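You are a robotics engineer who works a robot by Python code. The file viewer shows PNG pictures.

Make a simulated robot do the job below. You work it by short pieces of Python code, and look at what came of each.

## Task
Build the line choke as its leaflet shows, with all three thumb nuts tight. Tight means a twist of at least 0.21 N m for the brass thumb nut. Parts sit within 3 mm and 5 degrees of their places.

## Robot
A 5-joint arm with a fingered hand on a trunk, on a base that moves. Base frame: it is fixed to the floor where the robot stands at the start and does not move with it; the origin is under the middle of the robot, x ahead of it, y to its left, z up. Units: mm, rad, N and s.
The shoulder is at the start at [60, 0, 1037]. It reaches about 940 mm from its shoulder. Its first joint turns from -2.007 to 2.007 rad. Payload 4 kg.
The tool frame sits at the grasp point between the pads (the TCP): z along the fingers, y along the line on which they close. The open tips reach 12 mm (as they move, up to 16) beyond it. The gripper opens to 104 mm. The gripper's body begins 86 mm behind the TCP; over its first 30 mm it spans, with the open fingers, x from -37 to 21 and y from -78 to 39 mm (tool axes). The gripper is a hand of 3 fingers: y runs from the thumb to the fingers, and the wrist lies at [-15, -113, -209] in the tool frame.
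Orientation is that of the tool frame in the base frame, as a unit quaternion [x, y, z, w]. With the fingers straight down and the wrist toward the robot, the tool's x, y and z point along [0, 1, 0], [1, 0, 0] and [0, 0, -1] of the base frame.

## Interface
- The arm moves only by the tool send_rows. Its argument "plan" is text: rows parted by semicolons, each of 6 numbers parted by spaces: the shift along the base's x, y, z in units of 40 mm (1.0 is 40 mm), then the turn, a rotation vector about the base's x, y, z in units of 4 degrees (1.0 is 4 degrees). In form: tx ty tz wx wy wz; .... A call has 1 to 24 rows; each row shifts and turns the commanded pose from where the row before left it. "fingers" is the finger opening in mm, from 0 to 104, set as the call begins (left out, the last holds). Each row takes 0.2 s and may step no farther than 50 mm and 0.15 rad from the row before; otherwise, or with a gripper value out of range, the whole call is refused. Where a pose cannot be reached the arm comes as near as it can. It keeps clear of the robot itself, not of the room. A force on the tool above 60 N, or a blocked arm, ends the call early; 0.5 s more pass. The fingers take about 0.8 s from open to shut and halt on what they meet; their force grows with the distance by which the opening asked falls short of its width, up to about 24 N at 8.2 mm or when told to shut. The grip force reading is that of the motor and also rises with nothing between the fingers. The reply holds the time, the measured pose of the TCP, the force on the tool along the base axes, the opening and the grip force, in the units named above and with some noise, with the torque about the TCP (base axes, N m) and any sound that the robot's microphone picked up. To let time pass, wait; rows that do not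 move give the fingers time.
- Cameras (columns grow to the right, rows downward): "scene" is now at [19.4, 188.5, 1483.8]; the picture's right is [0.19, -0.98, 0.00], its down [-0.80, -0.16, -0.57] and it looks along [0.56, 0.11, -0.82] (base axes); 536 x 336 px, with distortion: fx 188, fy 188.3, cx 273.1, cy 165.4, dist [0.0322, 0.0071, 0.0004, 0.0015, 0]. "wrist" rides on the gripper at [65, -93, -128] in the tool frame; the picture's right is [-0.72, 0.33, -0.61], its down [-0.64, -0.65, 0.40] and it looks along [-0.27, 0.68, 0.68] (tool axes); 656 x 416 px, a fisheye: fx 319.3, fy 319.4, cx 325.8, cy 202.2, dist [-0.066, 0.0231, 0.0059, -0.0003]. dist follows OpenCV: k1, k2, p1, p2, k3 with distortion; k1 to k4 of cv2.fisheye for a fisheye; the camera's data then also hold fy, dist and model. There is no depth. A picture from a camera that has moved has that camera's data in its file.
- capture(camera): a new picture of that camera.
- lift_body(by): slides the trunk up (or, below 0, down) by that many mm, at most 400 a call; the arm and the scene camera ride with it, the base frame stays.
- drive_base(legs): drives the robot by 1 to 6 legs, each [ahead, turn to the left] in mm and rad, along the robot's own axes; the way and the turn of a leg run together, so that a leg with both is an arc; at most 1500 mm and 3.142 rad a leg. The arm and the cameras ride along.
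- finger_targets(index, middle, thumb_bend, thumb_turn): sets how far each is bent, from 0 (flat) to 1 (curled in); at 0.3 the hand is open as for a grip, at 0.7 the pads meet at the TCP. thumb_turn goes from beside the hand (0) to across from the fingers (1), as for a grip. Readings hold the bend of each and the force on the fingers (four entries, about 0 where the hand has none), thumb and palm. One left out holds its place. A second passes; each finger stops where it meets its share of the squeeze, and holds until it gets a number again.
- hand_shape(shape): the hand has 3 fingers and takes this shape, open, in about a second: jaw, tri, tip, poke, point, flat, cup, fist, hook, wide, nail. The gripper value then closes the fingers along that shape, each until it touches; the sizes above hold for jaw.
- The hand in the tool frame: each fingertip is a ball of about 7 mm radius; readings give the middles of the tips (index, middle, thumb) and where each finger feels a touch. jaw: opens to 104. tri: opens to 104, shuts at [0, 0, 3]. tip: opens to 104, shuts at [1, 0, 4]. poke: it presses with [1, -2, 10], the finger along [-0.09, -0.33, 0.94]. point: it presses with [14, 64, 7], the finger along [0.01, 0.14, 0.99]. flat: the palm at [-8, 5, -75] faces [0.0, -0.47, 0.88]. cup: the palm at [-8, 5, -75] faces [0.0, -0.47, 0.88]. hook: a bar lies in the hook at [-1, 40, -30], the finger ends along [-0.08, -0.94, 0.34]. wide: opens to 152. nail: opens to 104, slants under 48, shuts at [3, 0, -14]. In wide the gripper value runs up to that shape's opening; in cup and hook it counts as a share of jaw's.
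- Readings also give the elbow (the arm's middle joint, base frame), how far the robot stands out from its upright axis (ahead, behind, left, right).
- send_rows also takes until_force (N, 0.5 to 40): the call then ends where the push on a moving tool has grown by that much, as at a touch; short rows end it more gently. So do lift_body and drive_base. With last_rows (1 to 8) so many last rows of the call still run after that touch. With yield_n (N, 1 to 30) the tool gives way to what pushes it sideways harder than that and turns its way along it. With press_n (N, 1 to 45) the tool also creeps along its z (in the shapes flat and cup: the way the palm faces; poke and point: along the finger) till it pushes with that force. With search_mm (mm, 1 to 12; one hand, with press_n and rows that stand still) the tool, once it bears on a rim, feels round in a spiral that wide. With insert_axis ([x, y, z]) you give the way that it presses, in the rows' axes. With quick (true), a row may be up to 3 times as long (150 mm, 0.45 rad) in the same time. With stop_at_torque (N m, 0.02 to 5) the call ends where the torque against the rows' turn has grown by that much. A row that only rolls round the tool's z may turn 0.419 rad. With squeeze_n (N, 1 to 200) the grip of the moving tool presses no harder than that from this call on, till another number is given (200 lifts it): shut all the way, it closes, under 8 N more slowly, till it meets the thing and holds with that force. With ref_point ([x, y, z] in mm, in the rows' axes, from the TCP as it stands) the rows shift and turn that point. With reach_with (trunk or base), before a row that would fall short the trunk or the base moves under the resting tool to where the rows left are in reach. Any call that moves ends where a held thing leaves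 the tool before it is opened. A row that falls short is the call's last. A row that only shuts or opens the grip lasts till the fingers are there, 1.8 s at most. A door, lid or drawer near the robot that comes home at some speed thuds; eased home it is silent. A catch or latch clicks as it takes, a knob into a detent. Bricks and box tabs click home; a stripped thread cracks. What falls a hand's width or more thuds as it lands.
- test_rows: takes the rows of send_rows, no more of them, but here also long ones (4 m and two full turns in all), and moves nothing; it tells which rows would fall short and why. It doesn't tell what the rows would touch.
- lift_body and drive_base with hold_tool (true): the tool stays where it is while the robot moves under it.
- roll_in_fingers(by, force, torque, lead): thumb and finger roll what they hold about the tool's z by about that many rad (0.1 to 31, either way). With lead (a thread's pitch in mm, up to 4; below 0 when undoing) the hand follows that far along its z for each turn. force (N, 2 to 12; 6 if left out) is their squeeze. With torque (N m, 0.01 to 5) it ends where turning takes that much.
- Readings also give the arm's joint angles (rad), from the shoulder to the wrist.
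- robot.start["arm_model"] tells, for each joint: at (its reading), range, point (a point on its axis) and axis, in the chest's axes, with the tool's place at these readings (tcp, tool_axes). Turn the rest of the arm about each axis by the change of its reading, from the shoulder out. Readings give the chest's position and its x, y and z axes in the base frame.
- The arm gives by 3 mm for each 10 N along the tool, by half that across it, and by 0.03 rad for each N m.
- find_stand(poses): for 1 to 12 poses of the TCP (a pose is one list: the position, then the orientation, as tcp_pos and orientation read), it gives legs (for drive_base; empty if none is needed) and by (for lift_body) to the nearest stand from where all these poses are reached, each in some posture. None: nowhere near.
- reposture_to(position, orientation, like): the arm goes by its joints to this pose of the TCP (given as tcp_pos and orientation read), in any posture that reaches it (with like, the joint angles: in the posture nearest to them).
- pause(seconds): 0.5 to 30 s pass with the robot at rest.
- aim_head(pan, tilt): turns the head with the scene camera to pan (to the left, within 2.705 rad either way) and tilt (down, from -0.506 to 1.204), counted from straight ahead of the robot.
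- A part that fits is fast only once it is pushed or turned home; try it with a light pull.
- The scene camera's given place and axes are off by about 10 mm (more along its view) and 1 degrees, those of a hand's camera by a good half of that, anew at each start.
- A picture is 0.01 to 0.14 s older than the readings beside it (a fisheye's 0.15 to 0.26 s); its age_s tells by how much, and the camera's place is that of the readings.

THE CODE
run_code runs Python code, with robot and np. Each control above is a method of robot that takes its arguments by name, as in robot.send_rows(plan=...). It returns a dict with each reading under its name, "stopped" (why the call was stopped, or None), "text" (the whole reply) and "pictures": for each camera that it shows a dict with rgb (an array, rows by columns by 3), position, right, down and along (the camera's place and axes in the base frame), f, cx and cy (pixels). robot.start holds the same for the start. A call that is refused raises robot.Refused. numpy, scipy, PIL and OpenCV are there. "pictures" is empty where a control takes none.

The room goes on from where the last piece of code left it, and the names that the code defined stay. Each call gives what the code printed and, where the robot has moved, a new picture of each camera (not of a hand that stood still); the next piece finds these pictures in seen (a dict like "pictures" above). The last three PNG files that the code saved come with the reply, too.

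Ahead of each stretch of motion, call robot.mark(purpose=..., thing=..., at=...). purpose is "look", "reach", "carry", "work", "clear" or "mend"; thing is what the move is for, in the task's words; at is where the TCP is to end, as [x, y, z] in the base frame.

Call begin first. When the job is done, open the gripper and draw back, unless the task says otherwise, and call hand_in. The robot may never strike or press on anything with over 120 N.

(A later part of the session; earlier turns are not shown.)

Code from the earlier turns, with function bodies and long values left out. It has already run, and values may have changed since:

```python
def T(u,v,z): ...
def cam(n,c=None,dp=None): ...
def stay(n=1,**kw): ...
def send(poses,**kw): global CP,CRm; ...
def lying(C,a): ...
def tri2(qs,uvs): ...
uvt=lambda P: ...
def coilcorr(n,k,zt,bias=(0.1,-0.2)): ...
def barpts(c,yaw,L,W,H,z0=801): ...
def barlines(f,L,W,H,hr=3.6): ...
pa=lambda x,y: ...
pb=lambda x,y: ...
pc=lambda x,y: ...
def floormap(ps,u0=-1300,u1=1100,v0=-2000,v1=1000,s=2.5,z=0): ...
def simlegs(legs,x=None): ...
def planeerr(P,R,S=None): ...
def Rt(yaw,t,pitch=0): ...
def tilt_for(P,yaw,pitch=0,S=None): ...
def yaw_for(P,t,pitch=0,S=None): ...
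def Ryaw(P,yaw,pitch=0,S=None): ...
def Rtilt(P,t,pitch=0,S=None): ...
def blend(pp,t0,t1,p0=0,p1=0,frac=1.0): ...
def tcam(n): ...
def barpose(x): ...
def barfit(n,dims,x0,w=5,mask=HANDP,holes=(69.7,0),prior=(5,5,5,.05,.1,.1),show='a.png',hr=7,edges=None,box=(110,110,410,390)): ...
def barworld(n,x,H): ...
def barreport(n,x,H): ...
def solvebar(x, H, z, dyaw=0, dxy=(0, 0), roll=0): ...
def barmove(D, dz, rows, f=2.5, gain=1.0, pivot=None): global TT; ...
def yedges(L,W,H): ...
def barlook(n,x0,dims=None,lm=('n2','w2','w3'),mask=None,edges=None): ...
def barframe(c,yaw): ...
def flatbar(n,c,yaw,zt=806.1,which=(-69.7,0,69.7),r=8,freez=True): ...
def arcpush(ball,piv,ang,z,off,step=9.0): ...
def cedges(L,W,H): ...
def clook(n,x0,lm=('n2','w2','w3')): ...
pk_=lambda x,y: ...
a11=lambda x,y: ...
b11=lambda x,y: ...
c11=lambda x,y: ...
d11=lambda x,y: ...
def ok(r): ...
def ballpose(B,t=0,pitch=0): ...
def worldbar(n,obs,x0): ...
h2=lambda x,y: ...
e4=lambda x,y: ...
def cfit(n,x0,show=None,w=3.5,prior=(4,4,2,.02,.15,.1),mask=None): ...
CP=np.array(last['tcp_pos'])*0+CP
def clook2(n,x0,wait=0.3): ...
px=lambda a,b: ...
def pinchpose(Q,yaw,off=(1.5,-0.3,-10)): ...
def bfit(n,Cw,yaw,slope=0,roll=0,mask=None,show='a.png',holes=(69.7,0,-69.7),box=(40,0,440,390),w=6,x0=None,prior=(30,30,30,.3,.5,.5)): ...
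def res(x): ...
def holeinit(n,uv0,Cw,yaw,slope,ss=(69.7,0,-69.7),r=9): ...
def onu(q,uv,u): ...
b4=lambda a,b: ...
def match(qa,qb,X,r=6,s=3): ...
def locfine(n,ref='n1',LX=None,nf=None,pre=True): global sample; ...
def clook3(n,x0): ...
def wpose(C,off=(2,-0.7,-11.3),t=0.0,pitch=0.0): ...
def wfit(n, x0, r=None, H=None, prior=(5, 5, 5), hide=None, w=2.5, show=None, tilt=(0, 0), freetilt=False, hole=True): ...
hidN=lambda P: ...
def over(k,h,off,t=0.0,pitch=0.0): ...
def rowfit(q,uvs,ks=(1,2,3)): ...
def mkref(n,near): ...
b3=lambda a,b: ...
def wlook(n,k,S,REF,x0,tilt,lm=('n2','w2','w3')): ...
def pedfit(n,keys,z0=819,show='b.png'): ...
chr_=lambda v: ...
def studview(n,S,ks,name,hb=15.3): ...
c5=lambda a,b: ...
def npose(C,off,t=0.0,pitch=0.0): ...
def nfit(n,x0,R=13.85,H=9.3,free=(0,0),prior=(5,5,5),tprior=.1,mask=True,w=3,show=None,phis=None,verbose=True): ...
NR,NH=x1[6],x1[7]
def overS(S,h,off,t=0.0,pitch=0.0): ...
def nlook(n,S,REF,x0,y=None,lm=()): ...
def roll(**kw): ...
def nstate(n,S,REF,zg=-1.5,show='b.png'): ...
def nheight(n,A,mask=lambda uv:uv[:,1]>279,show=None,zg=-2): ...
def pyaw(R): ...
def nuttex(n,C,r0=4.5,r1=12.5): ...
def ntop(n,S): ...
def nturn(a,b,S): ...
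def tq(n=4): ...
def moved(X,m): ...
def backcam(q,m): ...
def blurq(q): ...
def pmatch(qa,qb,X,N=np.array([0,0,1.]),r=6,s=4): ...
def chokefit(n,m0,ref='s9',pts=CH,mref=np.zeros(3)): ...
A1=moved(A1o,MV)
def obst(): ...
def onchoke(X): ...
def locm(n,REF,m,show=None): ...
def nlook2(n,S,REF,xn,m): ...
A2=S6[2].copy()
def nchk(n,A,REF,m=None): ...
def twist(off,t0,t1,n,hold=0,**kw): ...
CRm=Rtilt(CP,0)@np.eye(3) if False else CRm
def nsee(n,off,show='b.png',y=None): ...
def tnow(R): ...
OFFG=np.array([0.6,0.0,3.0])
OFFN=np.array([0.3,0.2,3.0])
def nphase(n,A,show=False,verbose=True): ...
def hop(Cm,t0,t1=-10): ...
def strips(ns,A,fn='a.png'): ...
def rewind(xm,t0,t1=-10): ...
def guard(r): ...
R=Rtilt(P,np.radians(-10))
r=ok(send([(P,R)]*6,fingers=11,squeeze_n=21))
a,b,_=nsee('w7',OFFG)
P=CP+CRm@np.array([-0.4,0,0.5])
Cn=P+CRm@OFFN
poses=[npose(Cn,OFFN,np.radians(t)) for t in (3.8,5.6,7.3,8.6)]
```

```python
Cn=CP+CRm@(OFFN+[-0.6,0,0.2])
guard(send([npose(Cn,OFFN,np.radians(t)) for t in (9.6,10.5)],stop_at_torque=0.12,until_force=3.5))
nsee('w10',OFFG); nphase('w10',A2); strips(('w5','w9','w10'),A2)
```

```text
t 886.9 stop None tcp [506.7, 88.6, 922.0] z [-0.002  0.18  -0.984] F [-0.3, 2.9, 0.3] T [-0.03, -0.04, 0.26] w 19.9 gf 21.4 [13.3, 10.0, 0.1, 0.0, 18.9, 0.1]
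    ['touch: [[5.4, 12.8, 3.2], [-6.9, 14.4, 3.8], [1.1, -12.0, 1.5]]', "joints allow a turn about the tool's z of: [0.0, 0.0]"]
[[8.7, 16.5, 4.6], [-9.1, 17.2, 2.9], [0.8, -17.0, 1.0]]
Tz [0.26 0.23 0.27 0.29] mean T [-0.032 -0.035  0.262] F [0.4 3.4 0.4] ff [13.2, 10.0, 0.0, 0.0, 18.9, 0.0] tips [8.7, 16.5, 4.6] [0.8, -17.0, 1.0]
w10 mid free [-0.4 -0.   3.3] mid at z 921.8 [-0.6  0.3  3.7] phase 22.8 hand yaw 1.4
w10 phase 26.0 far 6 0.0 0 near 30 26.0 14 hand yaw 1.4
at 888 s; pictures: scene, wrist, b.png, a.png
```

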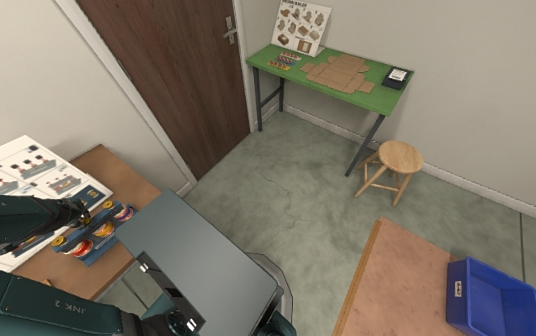

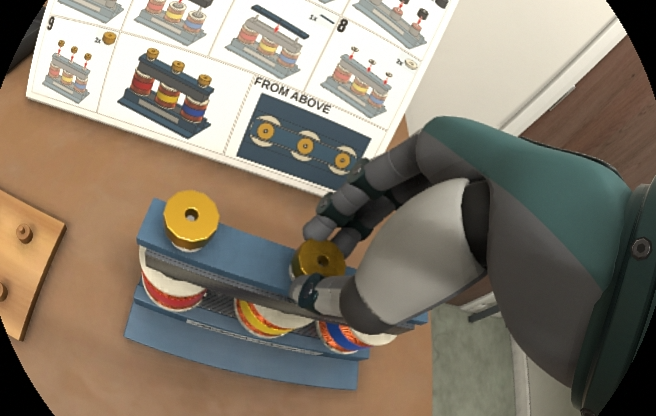

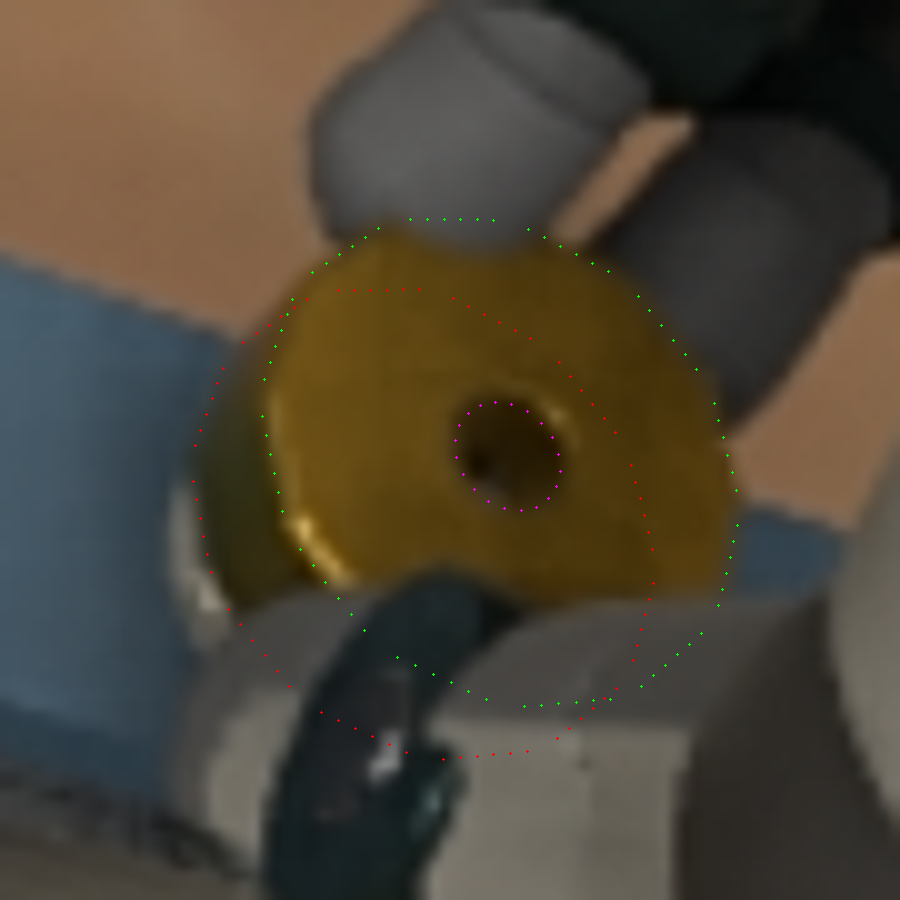

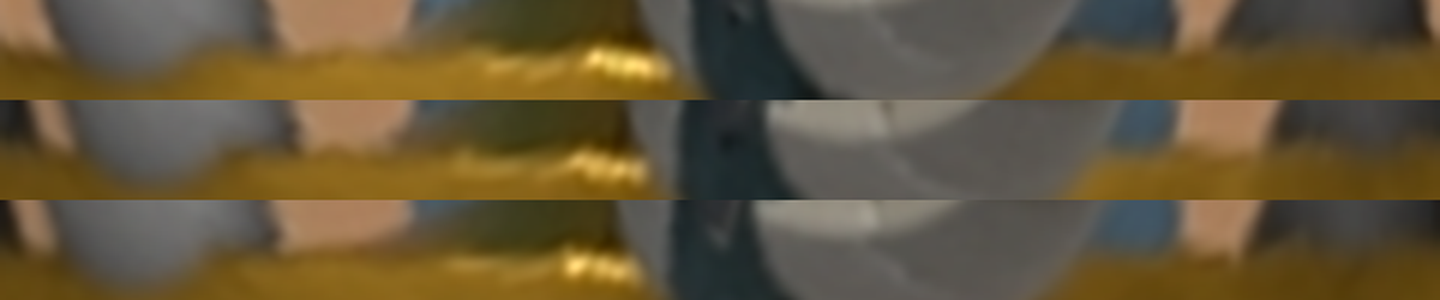

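```python
def ph_far(n,A):
    q=cam(n); x,N=nfit(n,q['R'].T@(np.r_[A[:2],921.8]-q['P']),NR,NH,prior=(3,3,3),tprior=.002,mask=False,verbose=False,w=4)
    R3=q['R']@np.cross([0,1,0],N); return round((np.degrees(np.arctan2(R3[1],R3[0])+x[3]))%30,1)
for n in ('t4','t8','t10','u8','u12','v3','v5','v11','w3','w5','w9','w10'): print(n,'nut1',ph_far(n,A1),'nut2',ph_far(n,A2) if n[0] in 'uv' else '')
Cm2=CP+CRm@np.array([-0.4,0.2,3.4]); Cm1=Cm2+T(0.7,69.9,0); print(uvt(Cm2),uvt(Cm1))
for t in (-18,-10,0,3,6,12): print(t,round(pyaw(npose(Cm1,OFFG,np.radians(t))[1]),1))
```

```text
t4 nut1 10.9 nut2 
t8 nut1 6.5 nut2 
t10 nut1 7.4 nut2 
u8 nut1 4.8 nut2 18.4
u12 nut1 8.2 nut2 20.0
v3 nut1 6.7 nut2 20.6
v5 nut1 5.5 nut2 18.7
v11 nut1 6.0 nut2 20.9
w3 nut1 4.5 nut2 
w5 nut1 6.5 nut2 
w9 nut1 5.3 nut2 
w10 nut1 6.5 nut2 
[509.7 -80.  917. ] [510.4 -10.1 917. ]
-18 48.5
-10 38.2
0 23.9
3 19.6
6 15.3
12 7.2
at 888 s; pictures: none, as the robot has not moved
```

```python
hop(Cm1+T(-0.6,0.8,0.3),10.5,2)
nsee('x1',OFFG); nphase('x1',A1)
```

```text
t 890.0 stop None tcp [505.8, 84.9, 920.0] z [-0.003  0.182 -0.983] F [-0.6, -0.6, -0.3] T [0.01, -0.01, 0.0] w 38.2 gf 0.0 [0.0, 0.0, 0.0, 0.1, 0.0, 0.0]
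    ['mean force: [0.24, 1.09, 0.3]', "joints allow a turn about the tool's z of: [0.0, 0.0]"]
[[509.4, -80.2, 923.1], [509.4, -80.2, 929.5], [509.4, -79.8, 938.9], [509.5, -73.4, 945.1], [509.5, -64.0, 945.4], [509.6, -54.5, 945.4], [509.6, -45.1, 945.4], [509.7, -35.6, 945.3], [509.7, -26.2, 945.3], [509.8, -16.8, 944.9], [509.8, -10.4, 938.8], [509.8, -10.0, 929.3], [509.8, -10.0, 922.9], [509.8, -10.0, 920.3]]
t 893.3 stop None tcp [485.9, 154.5, 919.2] z [-0.012  0.032 -0.999] F [0.6, -0.2, -0.6] T [0.04, -0.01, 0.0] w 38.2 gf 0.1 [0.0, 0.1, 0.0, 0.0, 0.1, 0.1]
    ['mean force: [0.33, 0.03, 0.21]', "joints allow a turn about the tool's z of: [0.0, 0.0]"]
x1 mid free [1.  0.5 2.4] mid at z 921.8 [1.  0.5 2.4] phase 8.1 hand yaw 21.3
x1 phase 8.0 far 41 8.5 25 near 77 8.0 66 hand yaw 21.3
at 893 s; pictures: scene, wrist, b.png
```

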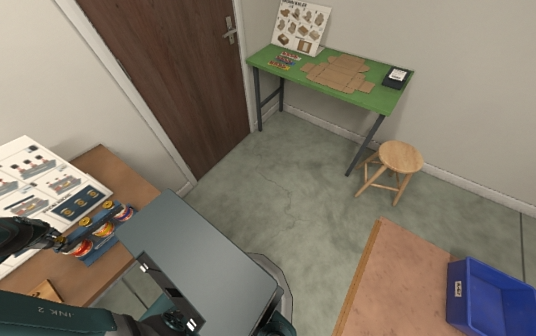

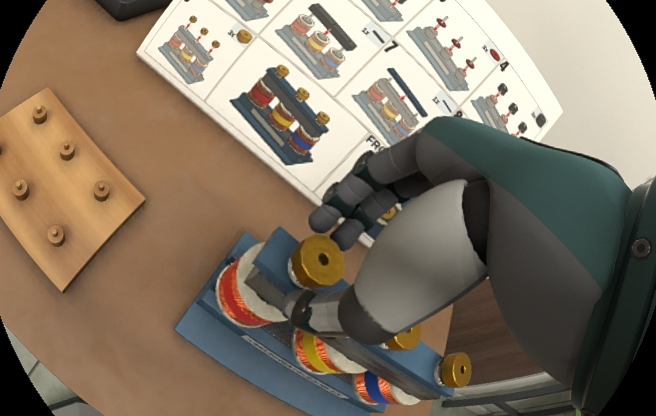

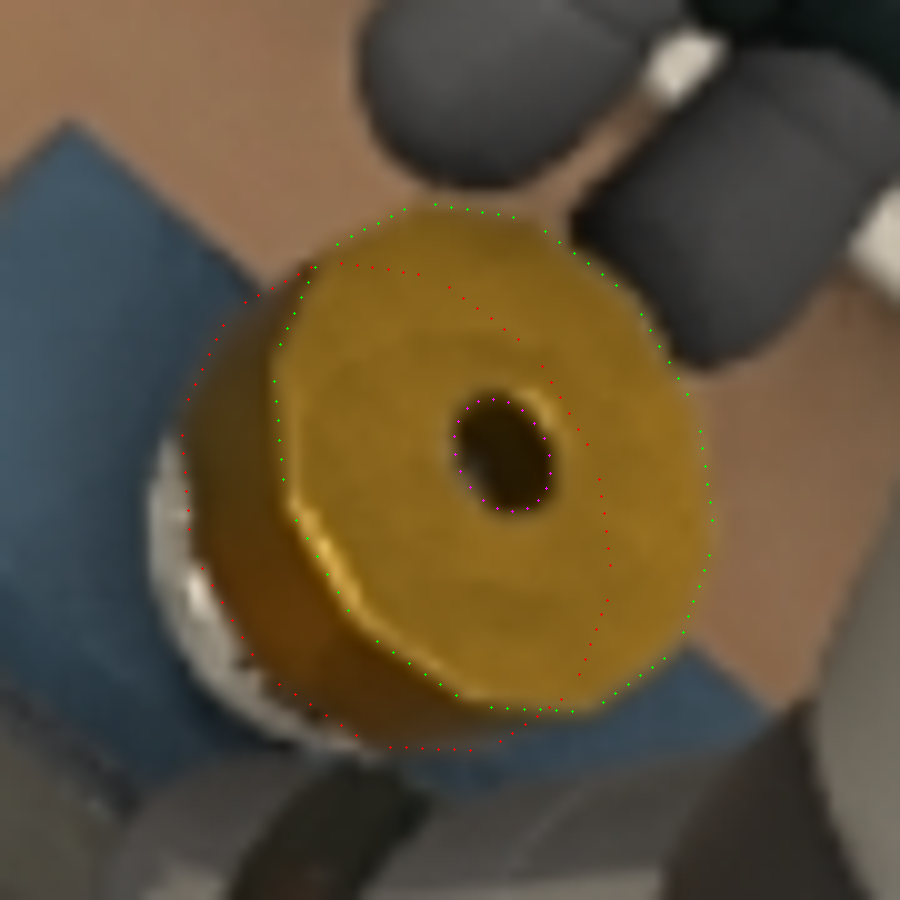

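```python
robot.mark(purpose='work',thing='brass thumb nut',at=CP.tolist())
r=ok(stay(6,fingers=11,squeeze_n=21)); print(r['fingertips'])
a,b,_=nsee('x2',OFFG)
if np.linalg.norm(r['ft_force'])<4 and abs(b[0]-0.5)<1.4:
    guard(twist(OFFN,2,6,3,stop_at_torque=0.27,until_force=5))
    nsee('x3',OFFG); nphase('x3',A1); strips(('x1','x2','x3'),A1)
```

```text
t 895.3 stop None tcp [486.0, 154.4, 919.1] z [-0.012  0.032 -0.999] F [1.5, 0.7, 0.3] T [-0.01, -0.01, -0.06] w 19.0 gf 21.3 [10.5, 9.8, 0.0, 0.0, 18.1, 0.0]
    ['mean force: [1.39, 0.66, 0.2]', 'touch: [[8.8, 11.5, 3.6], [-5.4, 12.2, 3.7], [0.7, -12.1, 2.1]]', "joints allow a turn about the tool's z of: [0.0, 0.0]"]
[[10.9, 16.1, 3.8], [-9.0, 16.4, 3.9], [-0.4, -17.4, 2.0]]
x2 mid free [1.2 0.  2.1] mid at z 921.8 [1.1 0.1 2.3] phase 9.1 hand yaw 21.2
t 896.2 stop None tcp [485.7, 154.7, 919.1] z [-0.024  0.098 -0.995] F [3.8, 3.0, 0.5] T [0.0, -0.04, 0.06] w 19.1 gf 21.1 [12.0, 11.8, 0.1, 0.1, 17.9, 0.0]
    ['touch: [[7.4, 13.5, 3.7], [-7.6, 13.0, 5.0], [0.3, -11.6, 1.5]]', "joints allow a turn about the tool's z of: [0.0, 0.0]"]
[[9.4, 16.9, 4.1], [-7.0, 17.0, 4.9], [-1.3, -16.9, 1.8]]
Tz [0.06 0.1  0.08 0.11] mean T [-0.023 -0.055  0.088] F [ 2.8  1.8 -0.2] ff [11.9, 11.6, 0.1, 0.0, 18.8, 0.0] tips [9.4, 16.9, 4.1] [-1.3, -16.9, 1.8]
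x3 mid free [0.4 0.2 2.4] mid at z 921.8 [0.5 0.1 2.2] phase 7.3 hand yaw 15.6
x3 phase 6.5 far 19 17.0 7 near 41 7.0 22 hand yaw 15.6
at 898 s; pictures: scene, wrist, b.png, a.png
```

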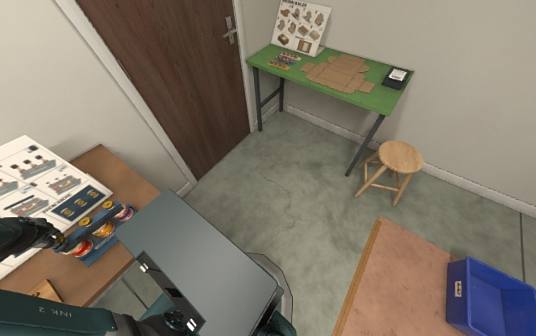

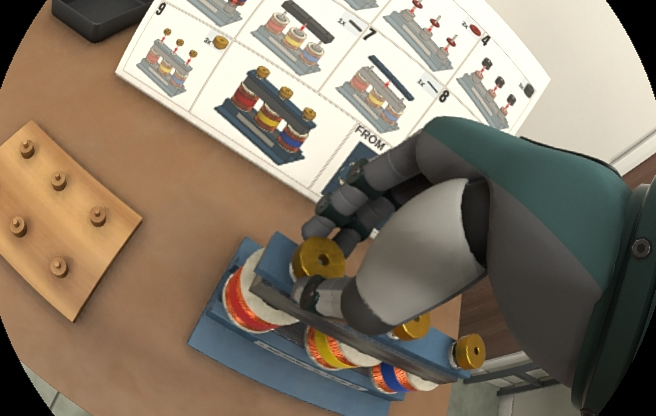

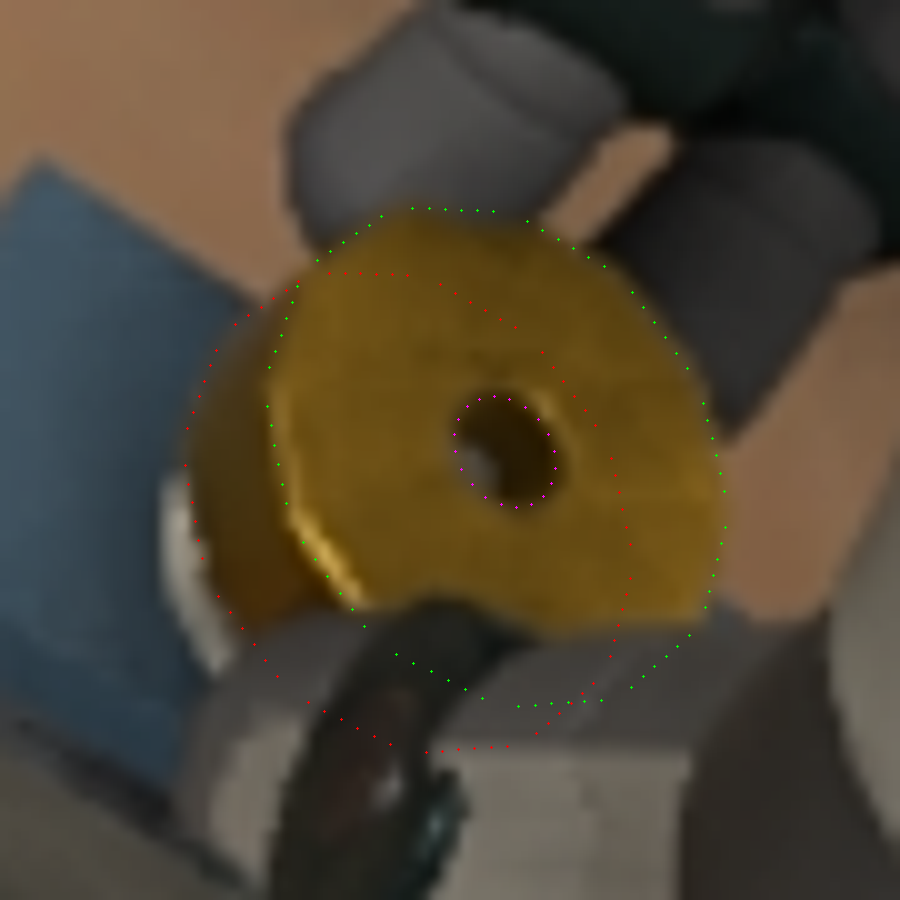

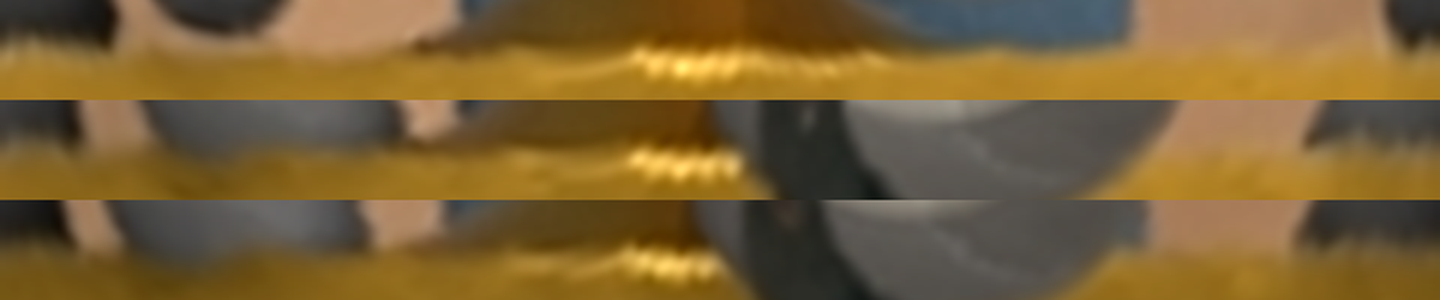

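```python
Cn=CP+CRm@(OFFN+[0,0.6,0])
guard(send([npose(Cn,OFFN,np.radians(t)) for t in (7.5,9,10.2)],stop_at_torque=0.2,until_force=4))
nsee('x4',OFFG); nphase('x4',A1); strips(('x1','x3','x4'),A1)
```

```text
t 898.6 stop None tcp [485.9, 154.7, 919.1] z [-0.031  0.171 -0.985] F [2.9, 2.4, 1.1] T [-0.03, -0.04, 0.12] w 18.7 gf 21.5 [12.4, 11.7, 0.0, 0.0, 18.4, 0.1]
    ['touch: [[6.4, 12.9, 3.5], [-7.4, 12.5, 3.6], [-0.3, -12.2, 1.7]]', "joints allow a turn about the tool's z of: [0.0, 0.0]"]
[[9.4, 16.9, 4.1], [-7.0, 17.0, 4.9], [-1.3, -16.9, 1.8]]
Tz [0.12 0.17 0.13 0.11] mean T [-0.04  -0.04   0.132] F [2.5 2.  0.1] ff [13.1, 10.8, 0.0, 0.0, 18.4, 0.0] tips [9.4, 16.9, 4.1] [0.4, -16.6, 2.1]
x4 mid free [0.9 0.1 2.4] mid at z 921.8 [ 1.1 -0.3  1.9] phase 23.4 hand yaw 10.1
x4 phase 2.0 far 12 0.0 0 near 37 2.0 27 hand yaw 10.1
at 900 s; pictures: scene, wrist, b.png, a.png
```

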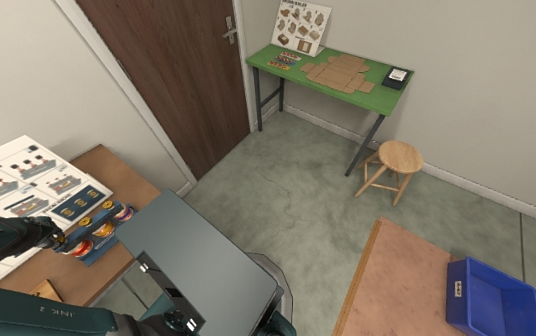

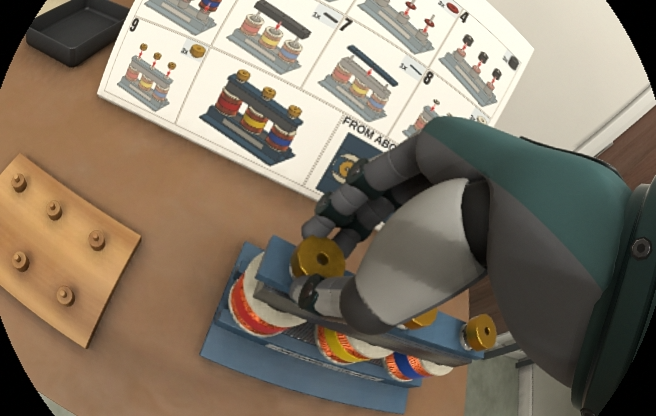

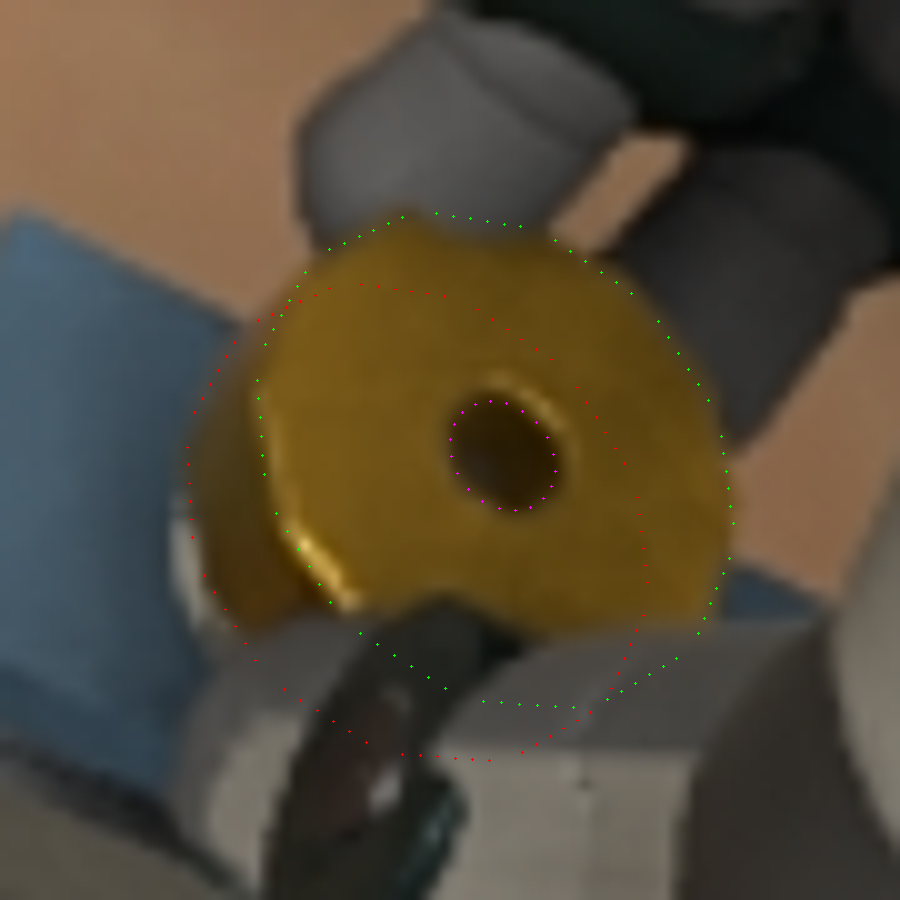

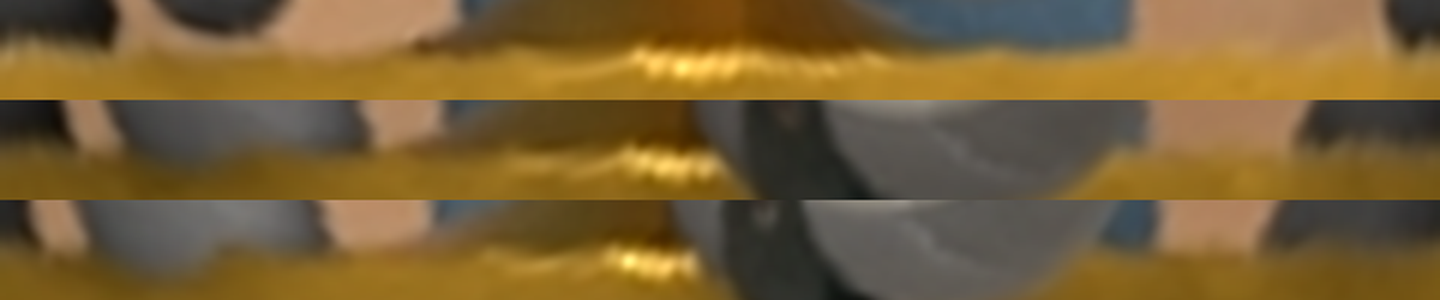

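```python
guard(twist(OFFN,10.2,14,3,stop_at_torque=0.15,until_force=4))
a,b,_=nsee('x5',OFFG); nphase('x5',A1); strips(('x1','x4','x5'),A1)
```

```text
t 901.1 stop None tcp [486.0, 154.5, 918.9] z [-0.019  0.241 -0.97 ] F [3.3, 0.2, 0.3] T [-0.03, -0.01, 0.15] w 19.2 gf 20.6 [12.9, 12.3, 0.0, 0.1, 19.0, 0.0]
    ['touch: [[6.3, 13.2, 4.2], [-7.4, 12.9, 4.2], [0.0, -11.9, 1.3]]', "joints allow a turn about the tool's z of: [0.0, 0.0]"]
[[9.4, 16.9, 4.1], [-7.0, 17.0, 4.9], [0.4, -16.6, 2.1]]
Tz [0.15 0.16 0.15 0.12] mean T [-0.07  -0.042  0.145] F [3.3 0.4 0.3] ff [13.1, 12.1, 0.0, 0.1, 19.0, 0.0] tips [9.4, 16.9, 4.1] [0.4, -16.6, 2.1]
x5 mid free [0.7 0.4 2.6] mid at z 921.8 [ 1.  -0.1  1.9] phase 26.4 hand yaw 5.0
x5 phase 24.5 far 11 0.0 0 near 33 24.5 21 hand yaw 5.0
at 903 s; pictures: scene, wrist, b.png, a.png
```

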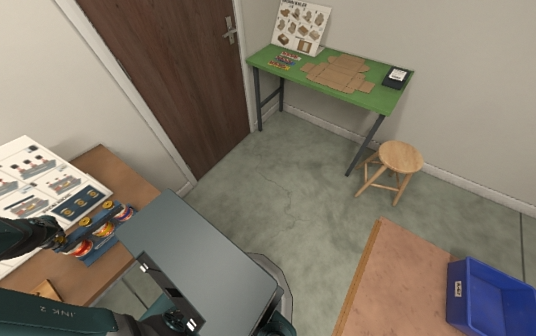

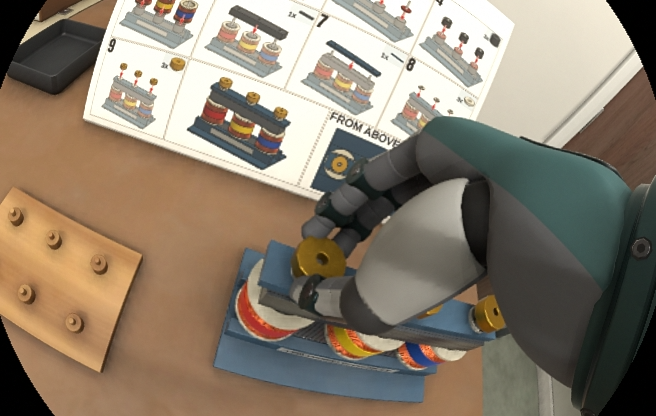

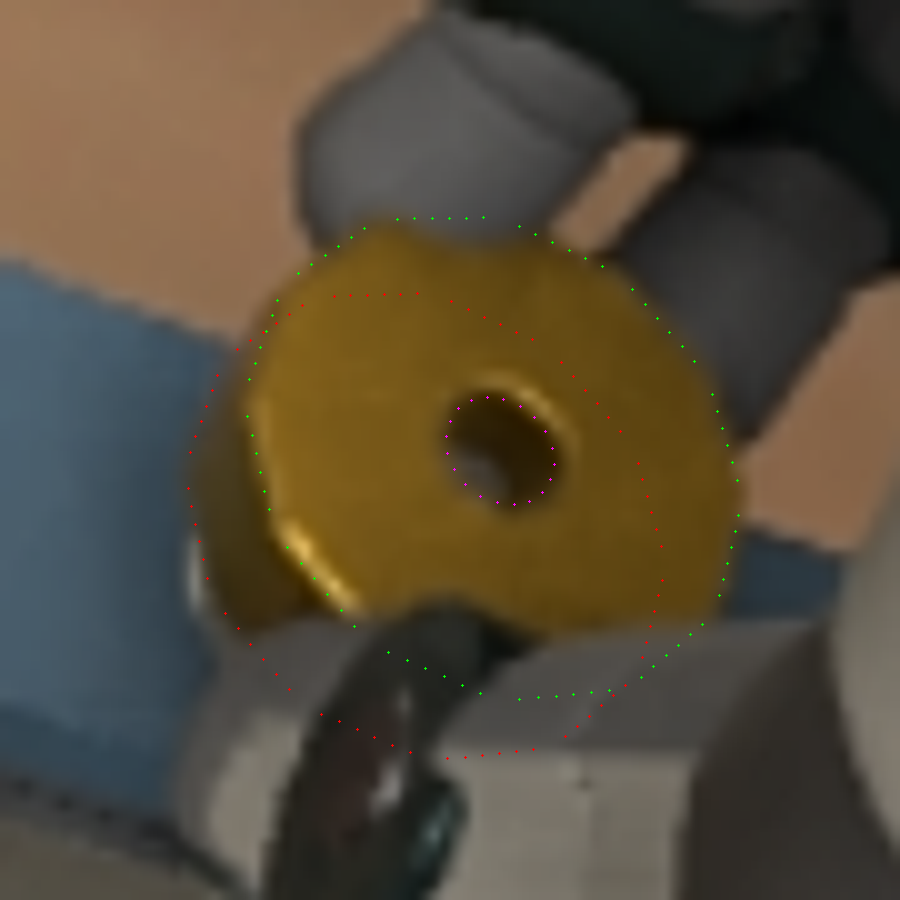

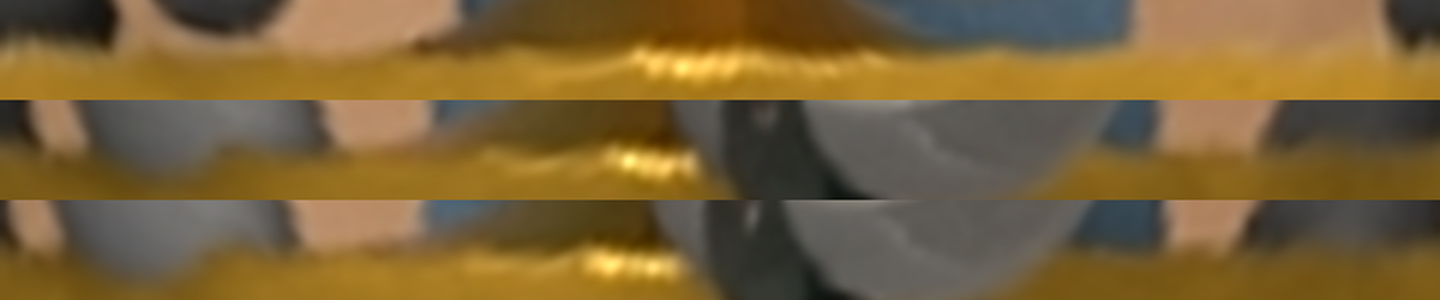

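```python
rewind((0.4,0.9,2.7),14)
a,b,_=nsee('x6',OFFG); nphase('x6',A1)
```

```text
t 905.2 stop None tcp [485.8, 153.7, 920.1] z [ 0.112 -0.14  -0.984] F [0.7, 0.6, -0.4] T [0.03, 0.02, 0.01] w 36.6 gf 0.1 [0.1, 0.0, 0.1, 0.0, 0.0, 0.1]
    ['mean force: [0.42, -0.02, 0.23]', "joints allow a turn about the tool's z of: [0.0, 0.0]"]
x6 mid free [ 2.1 -1.   1.6] mid at z 921.8 [1.3 0.2 3.2] phase 25.0 hand yaw 38.5
x6 phase 0.0 far 9 0.0 0 near 74 0.0 40 hand yaw 38.5
at 905 s; pictures: scene, wrist, b.png
```

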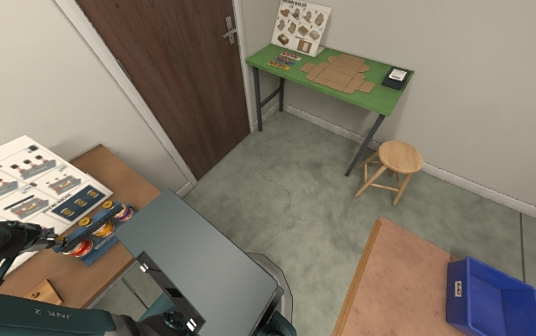

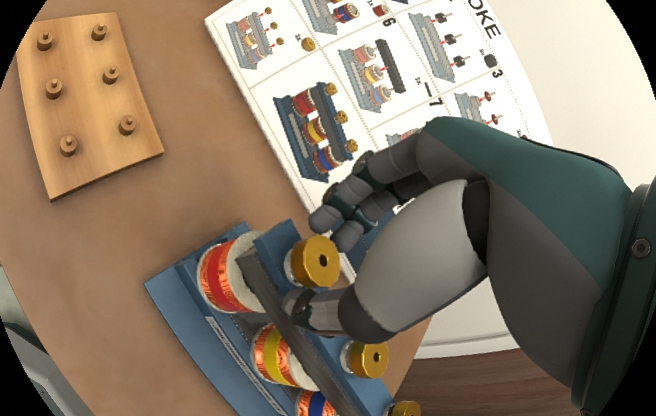

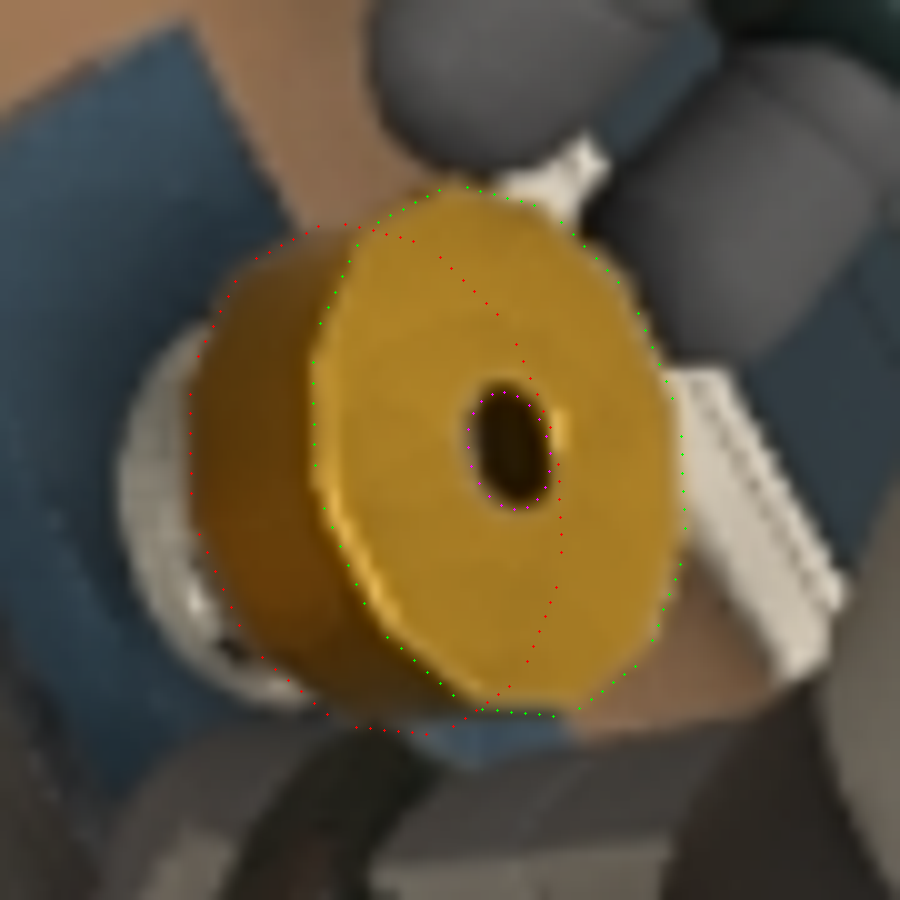

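```python
robot.mark(purpose='work',thing='brass thumb nut',at=CP.tolist())
P=CP+CRm@np.array([0.6,-0.2,0.0]); R=Rtilt(P,np.radians(-10))
r=ok(send([(P,R)]*7,fingers=11,squeeze_n=21)); print(r['fingertips'])
a,b,_=nsee('x7',OFFG)
if np.linalg.norm(r['ft_force'])<4 and abs(b[0]-0.4)<1.4:
    guard(twist(OFFN,-10,3,7,stop_at_torque=0.27,until_force=5))
    nsee('x8',OFFG); nphase('x8',A1); strips(('x5','x6','x7','x8'),A1)
```

```text
t 906.7 stop None tcp [485.4, 155.2, 920.1] z [ 0.111 -0.137 -0.984] F [1.3, 0.6, 0.3] T [0.0, 0.0, 0.06] w 19.7 gf 21.0 [8.7, 10.4, 0.0, 0.0, 18.0, 0.0]
    ['mean force: [1.05, 0.78, 0.87]', 'touch: [[4.8, 14.3, 4.2], [-8.4, 11.8, 3.7], [-0.2, -13.0, 2.2]]', "joints allow a turn about the tool's z of: [0.0, 0.0]"]
[[9.5, 16.3, 3.8], [-9.9, 16.3, 3.7], [0.6, -17.8, 3.1]]
x7 mid free [ 2.3 -3.6 -0.5] mid at z 921.8 [ 0.1 -0.5  3.7] phase 28.2 hand yaw 38.5
t 908.6 stop None tcp [485.8, 155.2, 920.2] z [-0.009  0.05  -0.999] F [-0.3, 3.1, 0.3] T [-0.06, -0.06, 0.18] w 19.5 gf 20.5 [9.6, 12.6, 0.1, 0.0, 19.8, 0.0]
    ['touch: [[5.8, 13.3, 4.1], [-8.1, 13.2, 3.7], [-1.6, -12.9, 2.4]]', "joints allow a turn about the tool's z of: [0.0, 0.0]"]
[[9.5, 16.3, 3.8], [-10.0, 16.7, 4.2], [-2.1, -18.3, 2.8]]
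Tz [0.18 0.23 0.24 0.22] mean T [-0.023 -0.068  0.218] F [0.6 2.1 0.4] ff [10.9, 11.9, 0.1, 0.0, 19.0, 0.0] tips [9.5, 16.3, 3.8] [-0.9, -17.8, 2.1]
x8 mid free [ 0.  -0.5  3.3] mid at z 921.8 [ 0.1 -0.5  3.2] phase 11.7 hand yaw 20.1
x8 phase 14.5 far 16 0.0 0 near 45 14.5 30 hand yaw 20.1
at 910 s; pictures: scene, wrist, b.png, a.png
```

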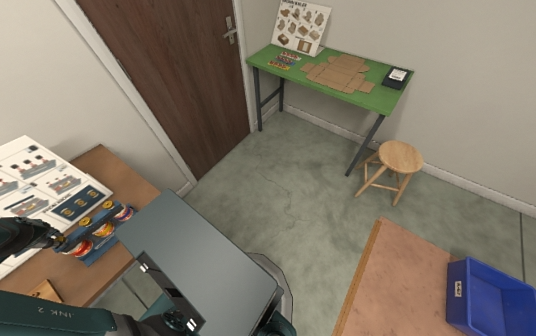

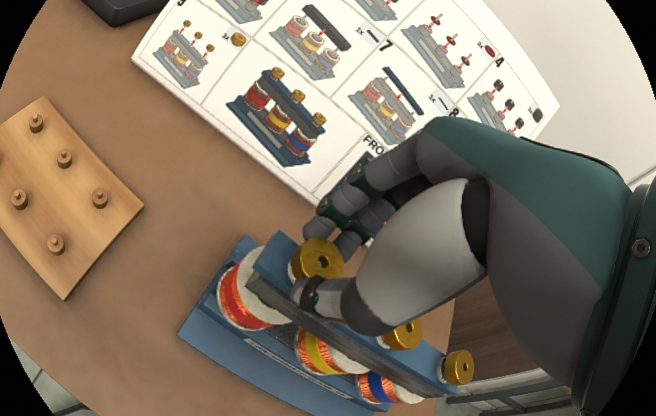

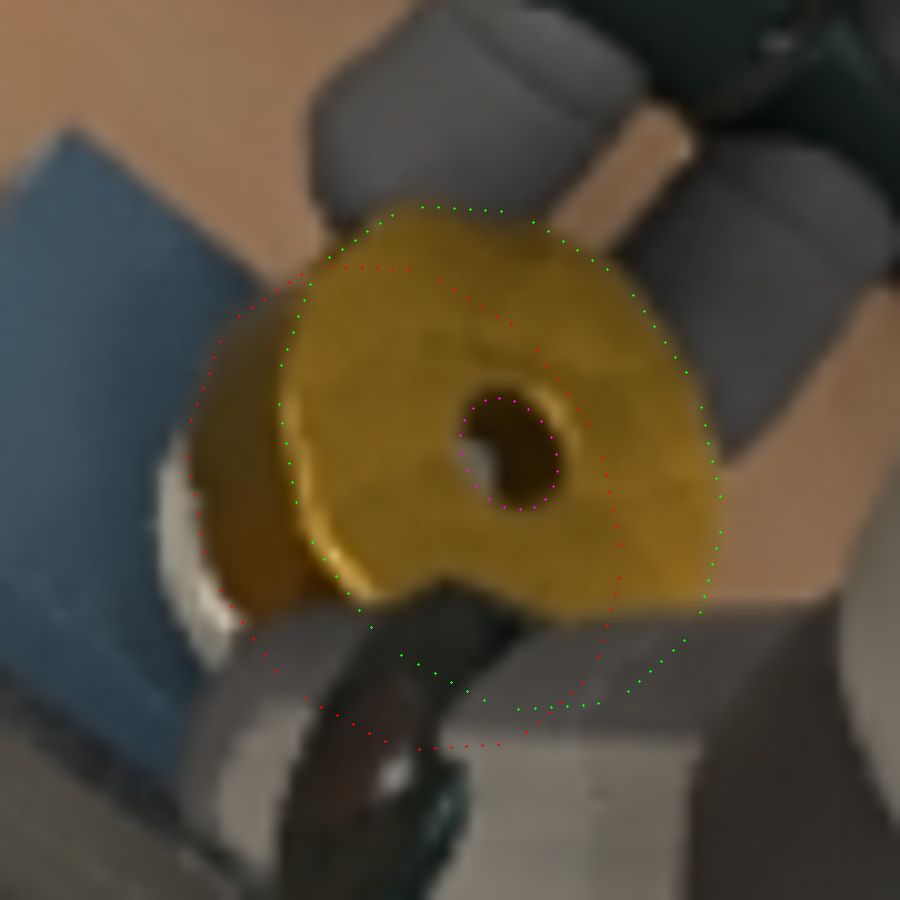

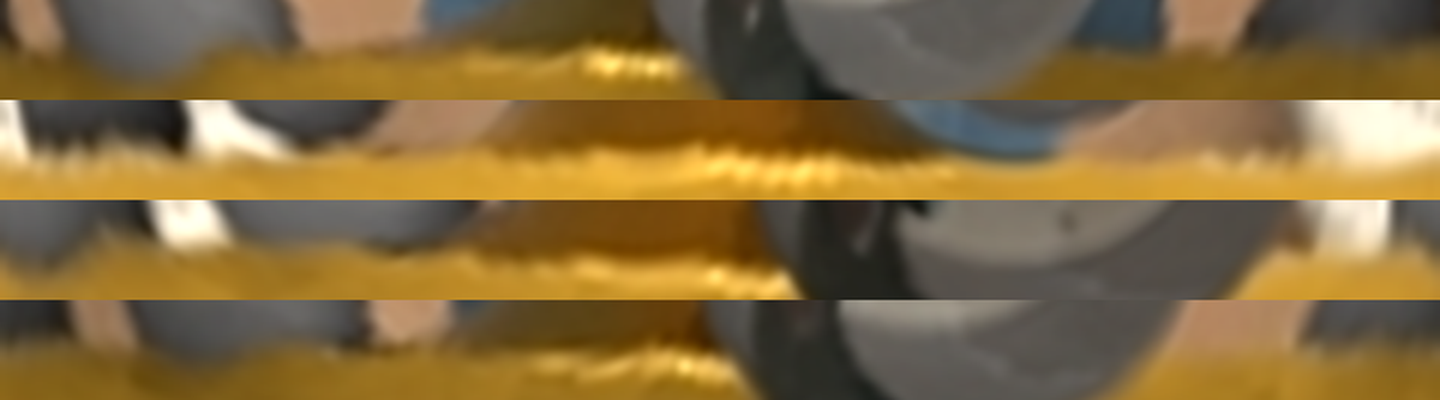

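```python
guard(twist(OFFN,3,6.2,2,stop_at_torque=0.14,until_force=4))
nsee('x9',OFFG); nphase('x9',A1); strips(('x5','x8','x9'),A1)
```

```text
t 911.1 stop None tcp [485.9, 155.2, 920.4] z [-0.026  0.105 -0.994] F [1.0, 0.9, 0.6] T [-0.06, -0.14, 0.22] w 18.6 gf 20.8 [11.0, 12.9, 0.0, 0.0, 19.7, 0.1]
    ['touch: [[6.2, 13.3, 3.7], [-7.6, 11.6, 3.3], [-0.1, -13.2, 1.4]]', "joints allow a turn about the tool's z of: [0.0, 0.0]"]
[[9.5, 16.3, 3.8], [-9.9, 16.0, 4.5], [-0.9, -17.8, 2.1]]
Tz [0.22 0.21 0.15 0.27] mean T [-0.048 -0.08   0.212] F [1.6 0.  0.8] ff [10.7, 11.8, 0.0, 0.0, 19.8, 0.0] tips [9.5, 16.3, 3.8] [0.3, -17.9, 1.7]
x9 mid free [ 0.4 -0.7  3. ] mid at z 921.8 [ 0.3 -0.5  3.3] phase 4.2 hand yaw 15.4
x9 phase 14.0 far 20 21.0 16 near 37 12.5 16 hand yaw 15.4
at 913 s; pictures: scene, wrist, b.png, a.png
```

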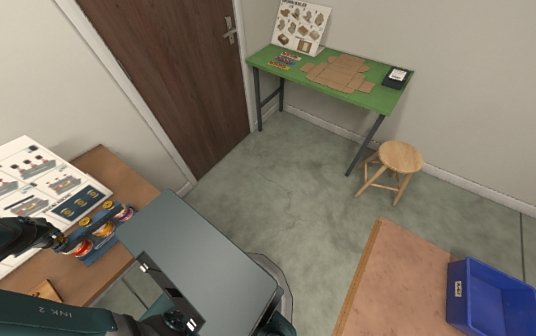

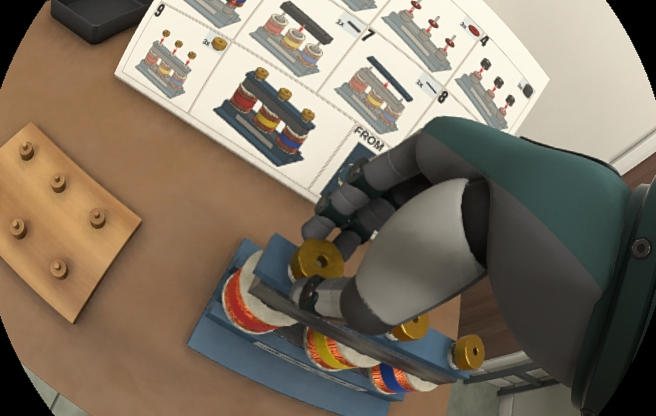

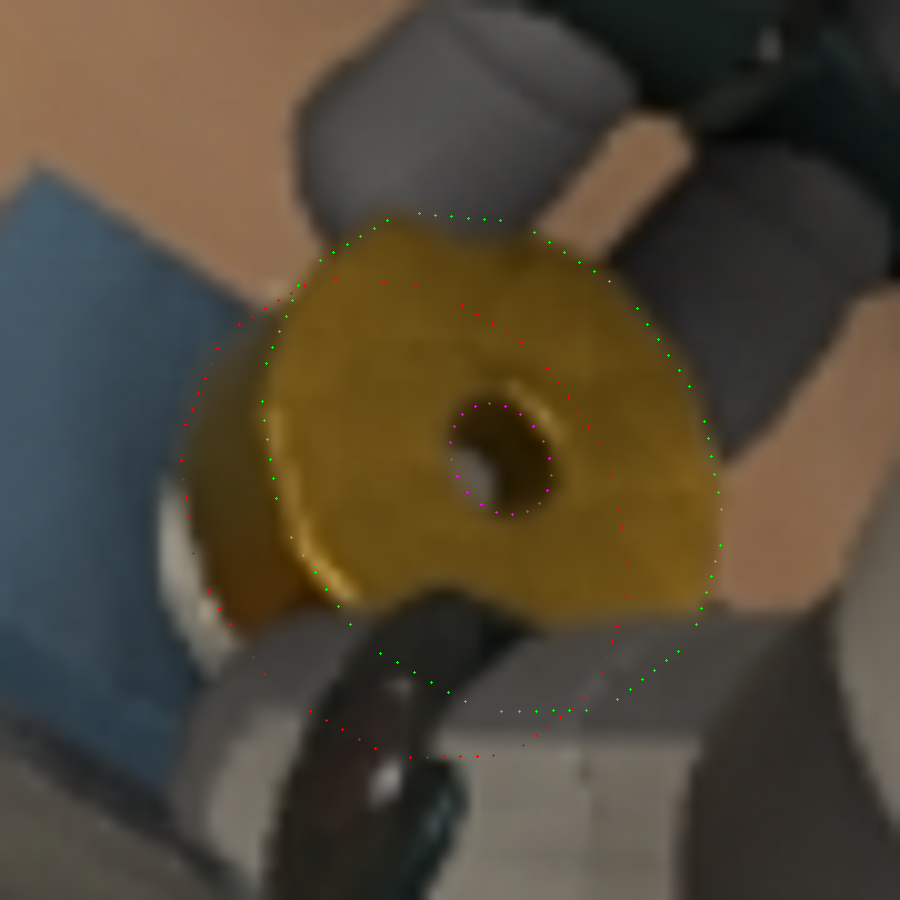

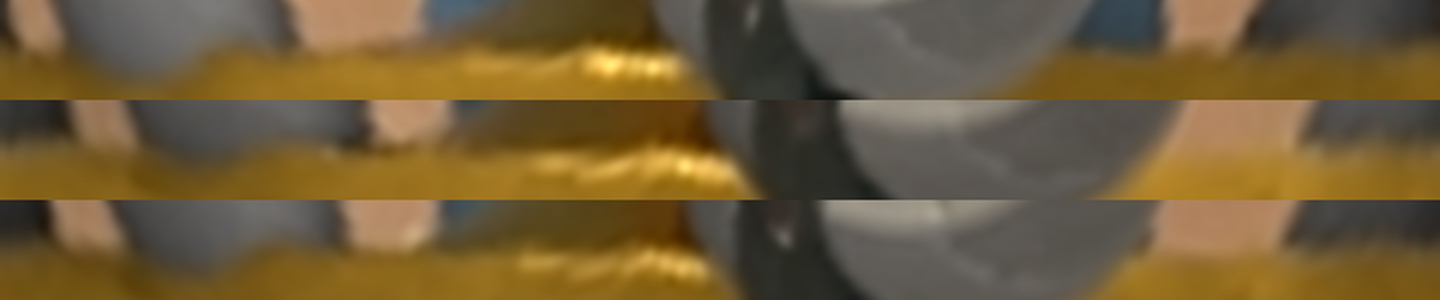

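```python
guard(twist(OFFN,6.2,10,3,stop_at_torque=0.14,until_force=4)); tq(3)
nsee('x10',OFFG); nphase('x10',A1); strips(('x8','x9','x10'),A1)
```

```text
t 913.7 stop stopped in row 3: the force on the tool changed by as much as was asked; the commanded pose now lies on the row's line, as far along as the tool got tcp [487.1, 155.3, 920.8] z [-0.024  0.125 -0.992] F [2.2, 4.7, 0.5] T [-0.05, -0.04, 0.14] w 18.8 gf 21.1 [10.4, 12.2, 0.0, 0.0, 16.5, 0.1]
    ['touch: [[6.5, 12.5, 2.6], [-8.0, 11.7, 3.9], [3.6, -12.3, 2.7]]', "joints allow a turn about the tool's z of: [0.0, 0.0]", "stopped in row 3: the force on the tool changed by as much as was asked; the commanded pose now lies on the row's line, as far along as the tool got"]
[[8.4, 15.5, 4.3], [-9.8, 17.6, 4.2], [4.6, -16.6, 2.7]]
t 915.9 stop None tcp [487.2, 155.7, 920.6] z [-0.021  0.125 -0.992] F [1.0, -0.1, 0.9] T [0.0, -0.01, 0.01] w 36.7 gf 0.0 [0.1, 0.0, 0.0, 0.0, 0.0, 0.0]
    ['mean force: [-0.28, 0.74, 0.59]', "joints allow a turn about the tool's z of: [0.0, 0.0]"]
Tz [0.01 0.01 0.   0.  ] mean T [ 0.012 -0.015  0.005] F [0.3 0.2 0. ] ff [0.0, 0.1, 0.0, 0.0, 0.0, 0.0] tips [8.4, 25.0, 4.6] [-0.7, -25.8, 2.7]
x10 mid free [-0.8 -1.4  2. ] mid at z 921.8 [-1.4 -0.4  3.3] phase 13.3 hand yaw 14.1
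x10 phase 13.5 far 62 14.0 48 near 68 13.0 52 hand yaw 14.1
at 917 s; pictures: scene, wrist, b.png, a.png
```

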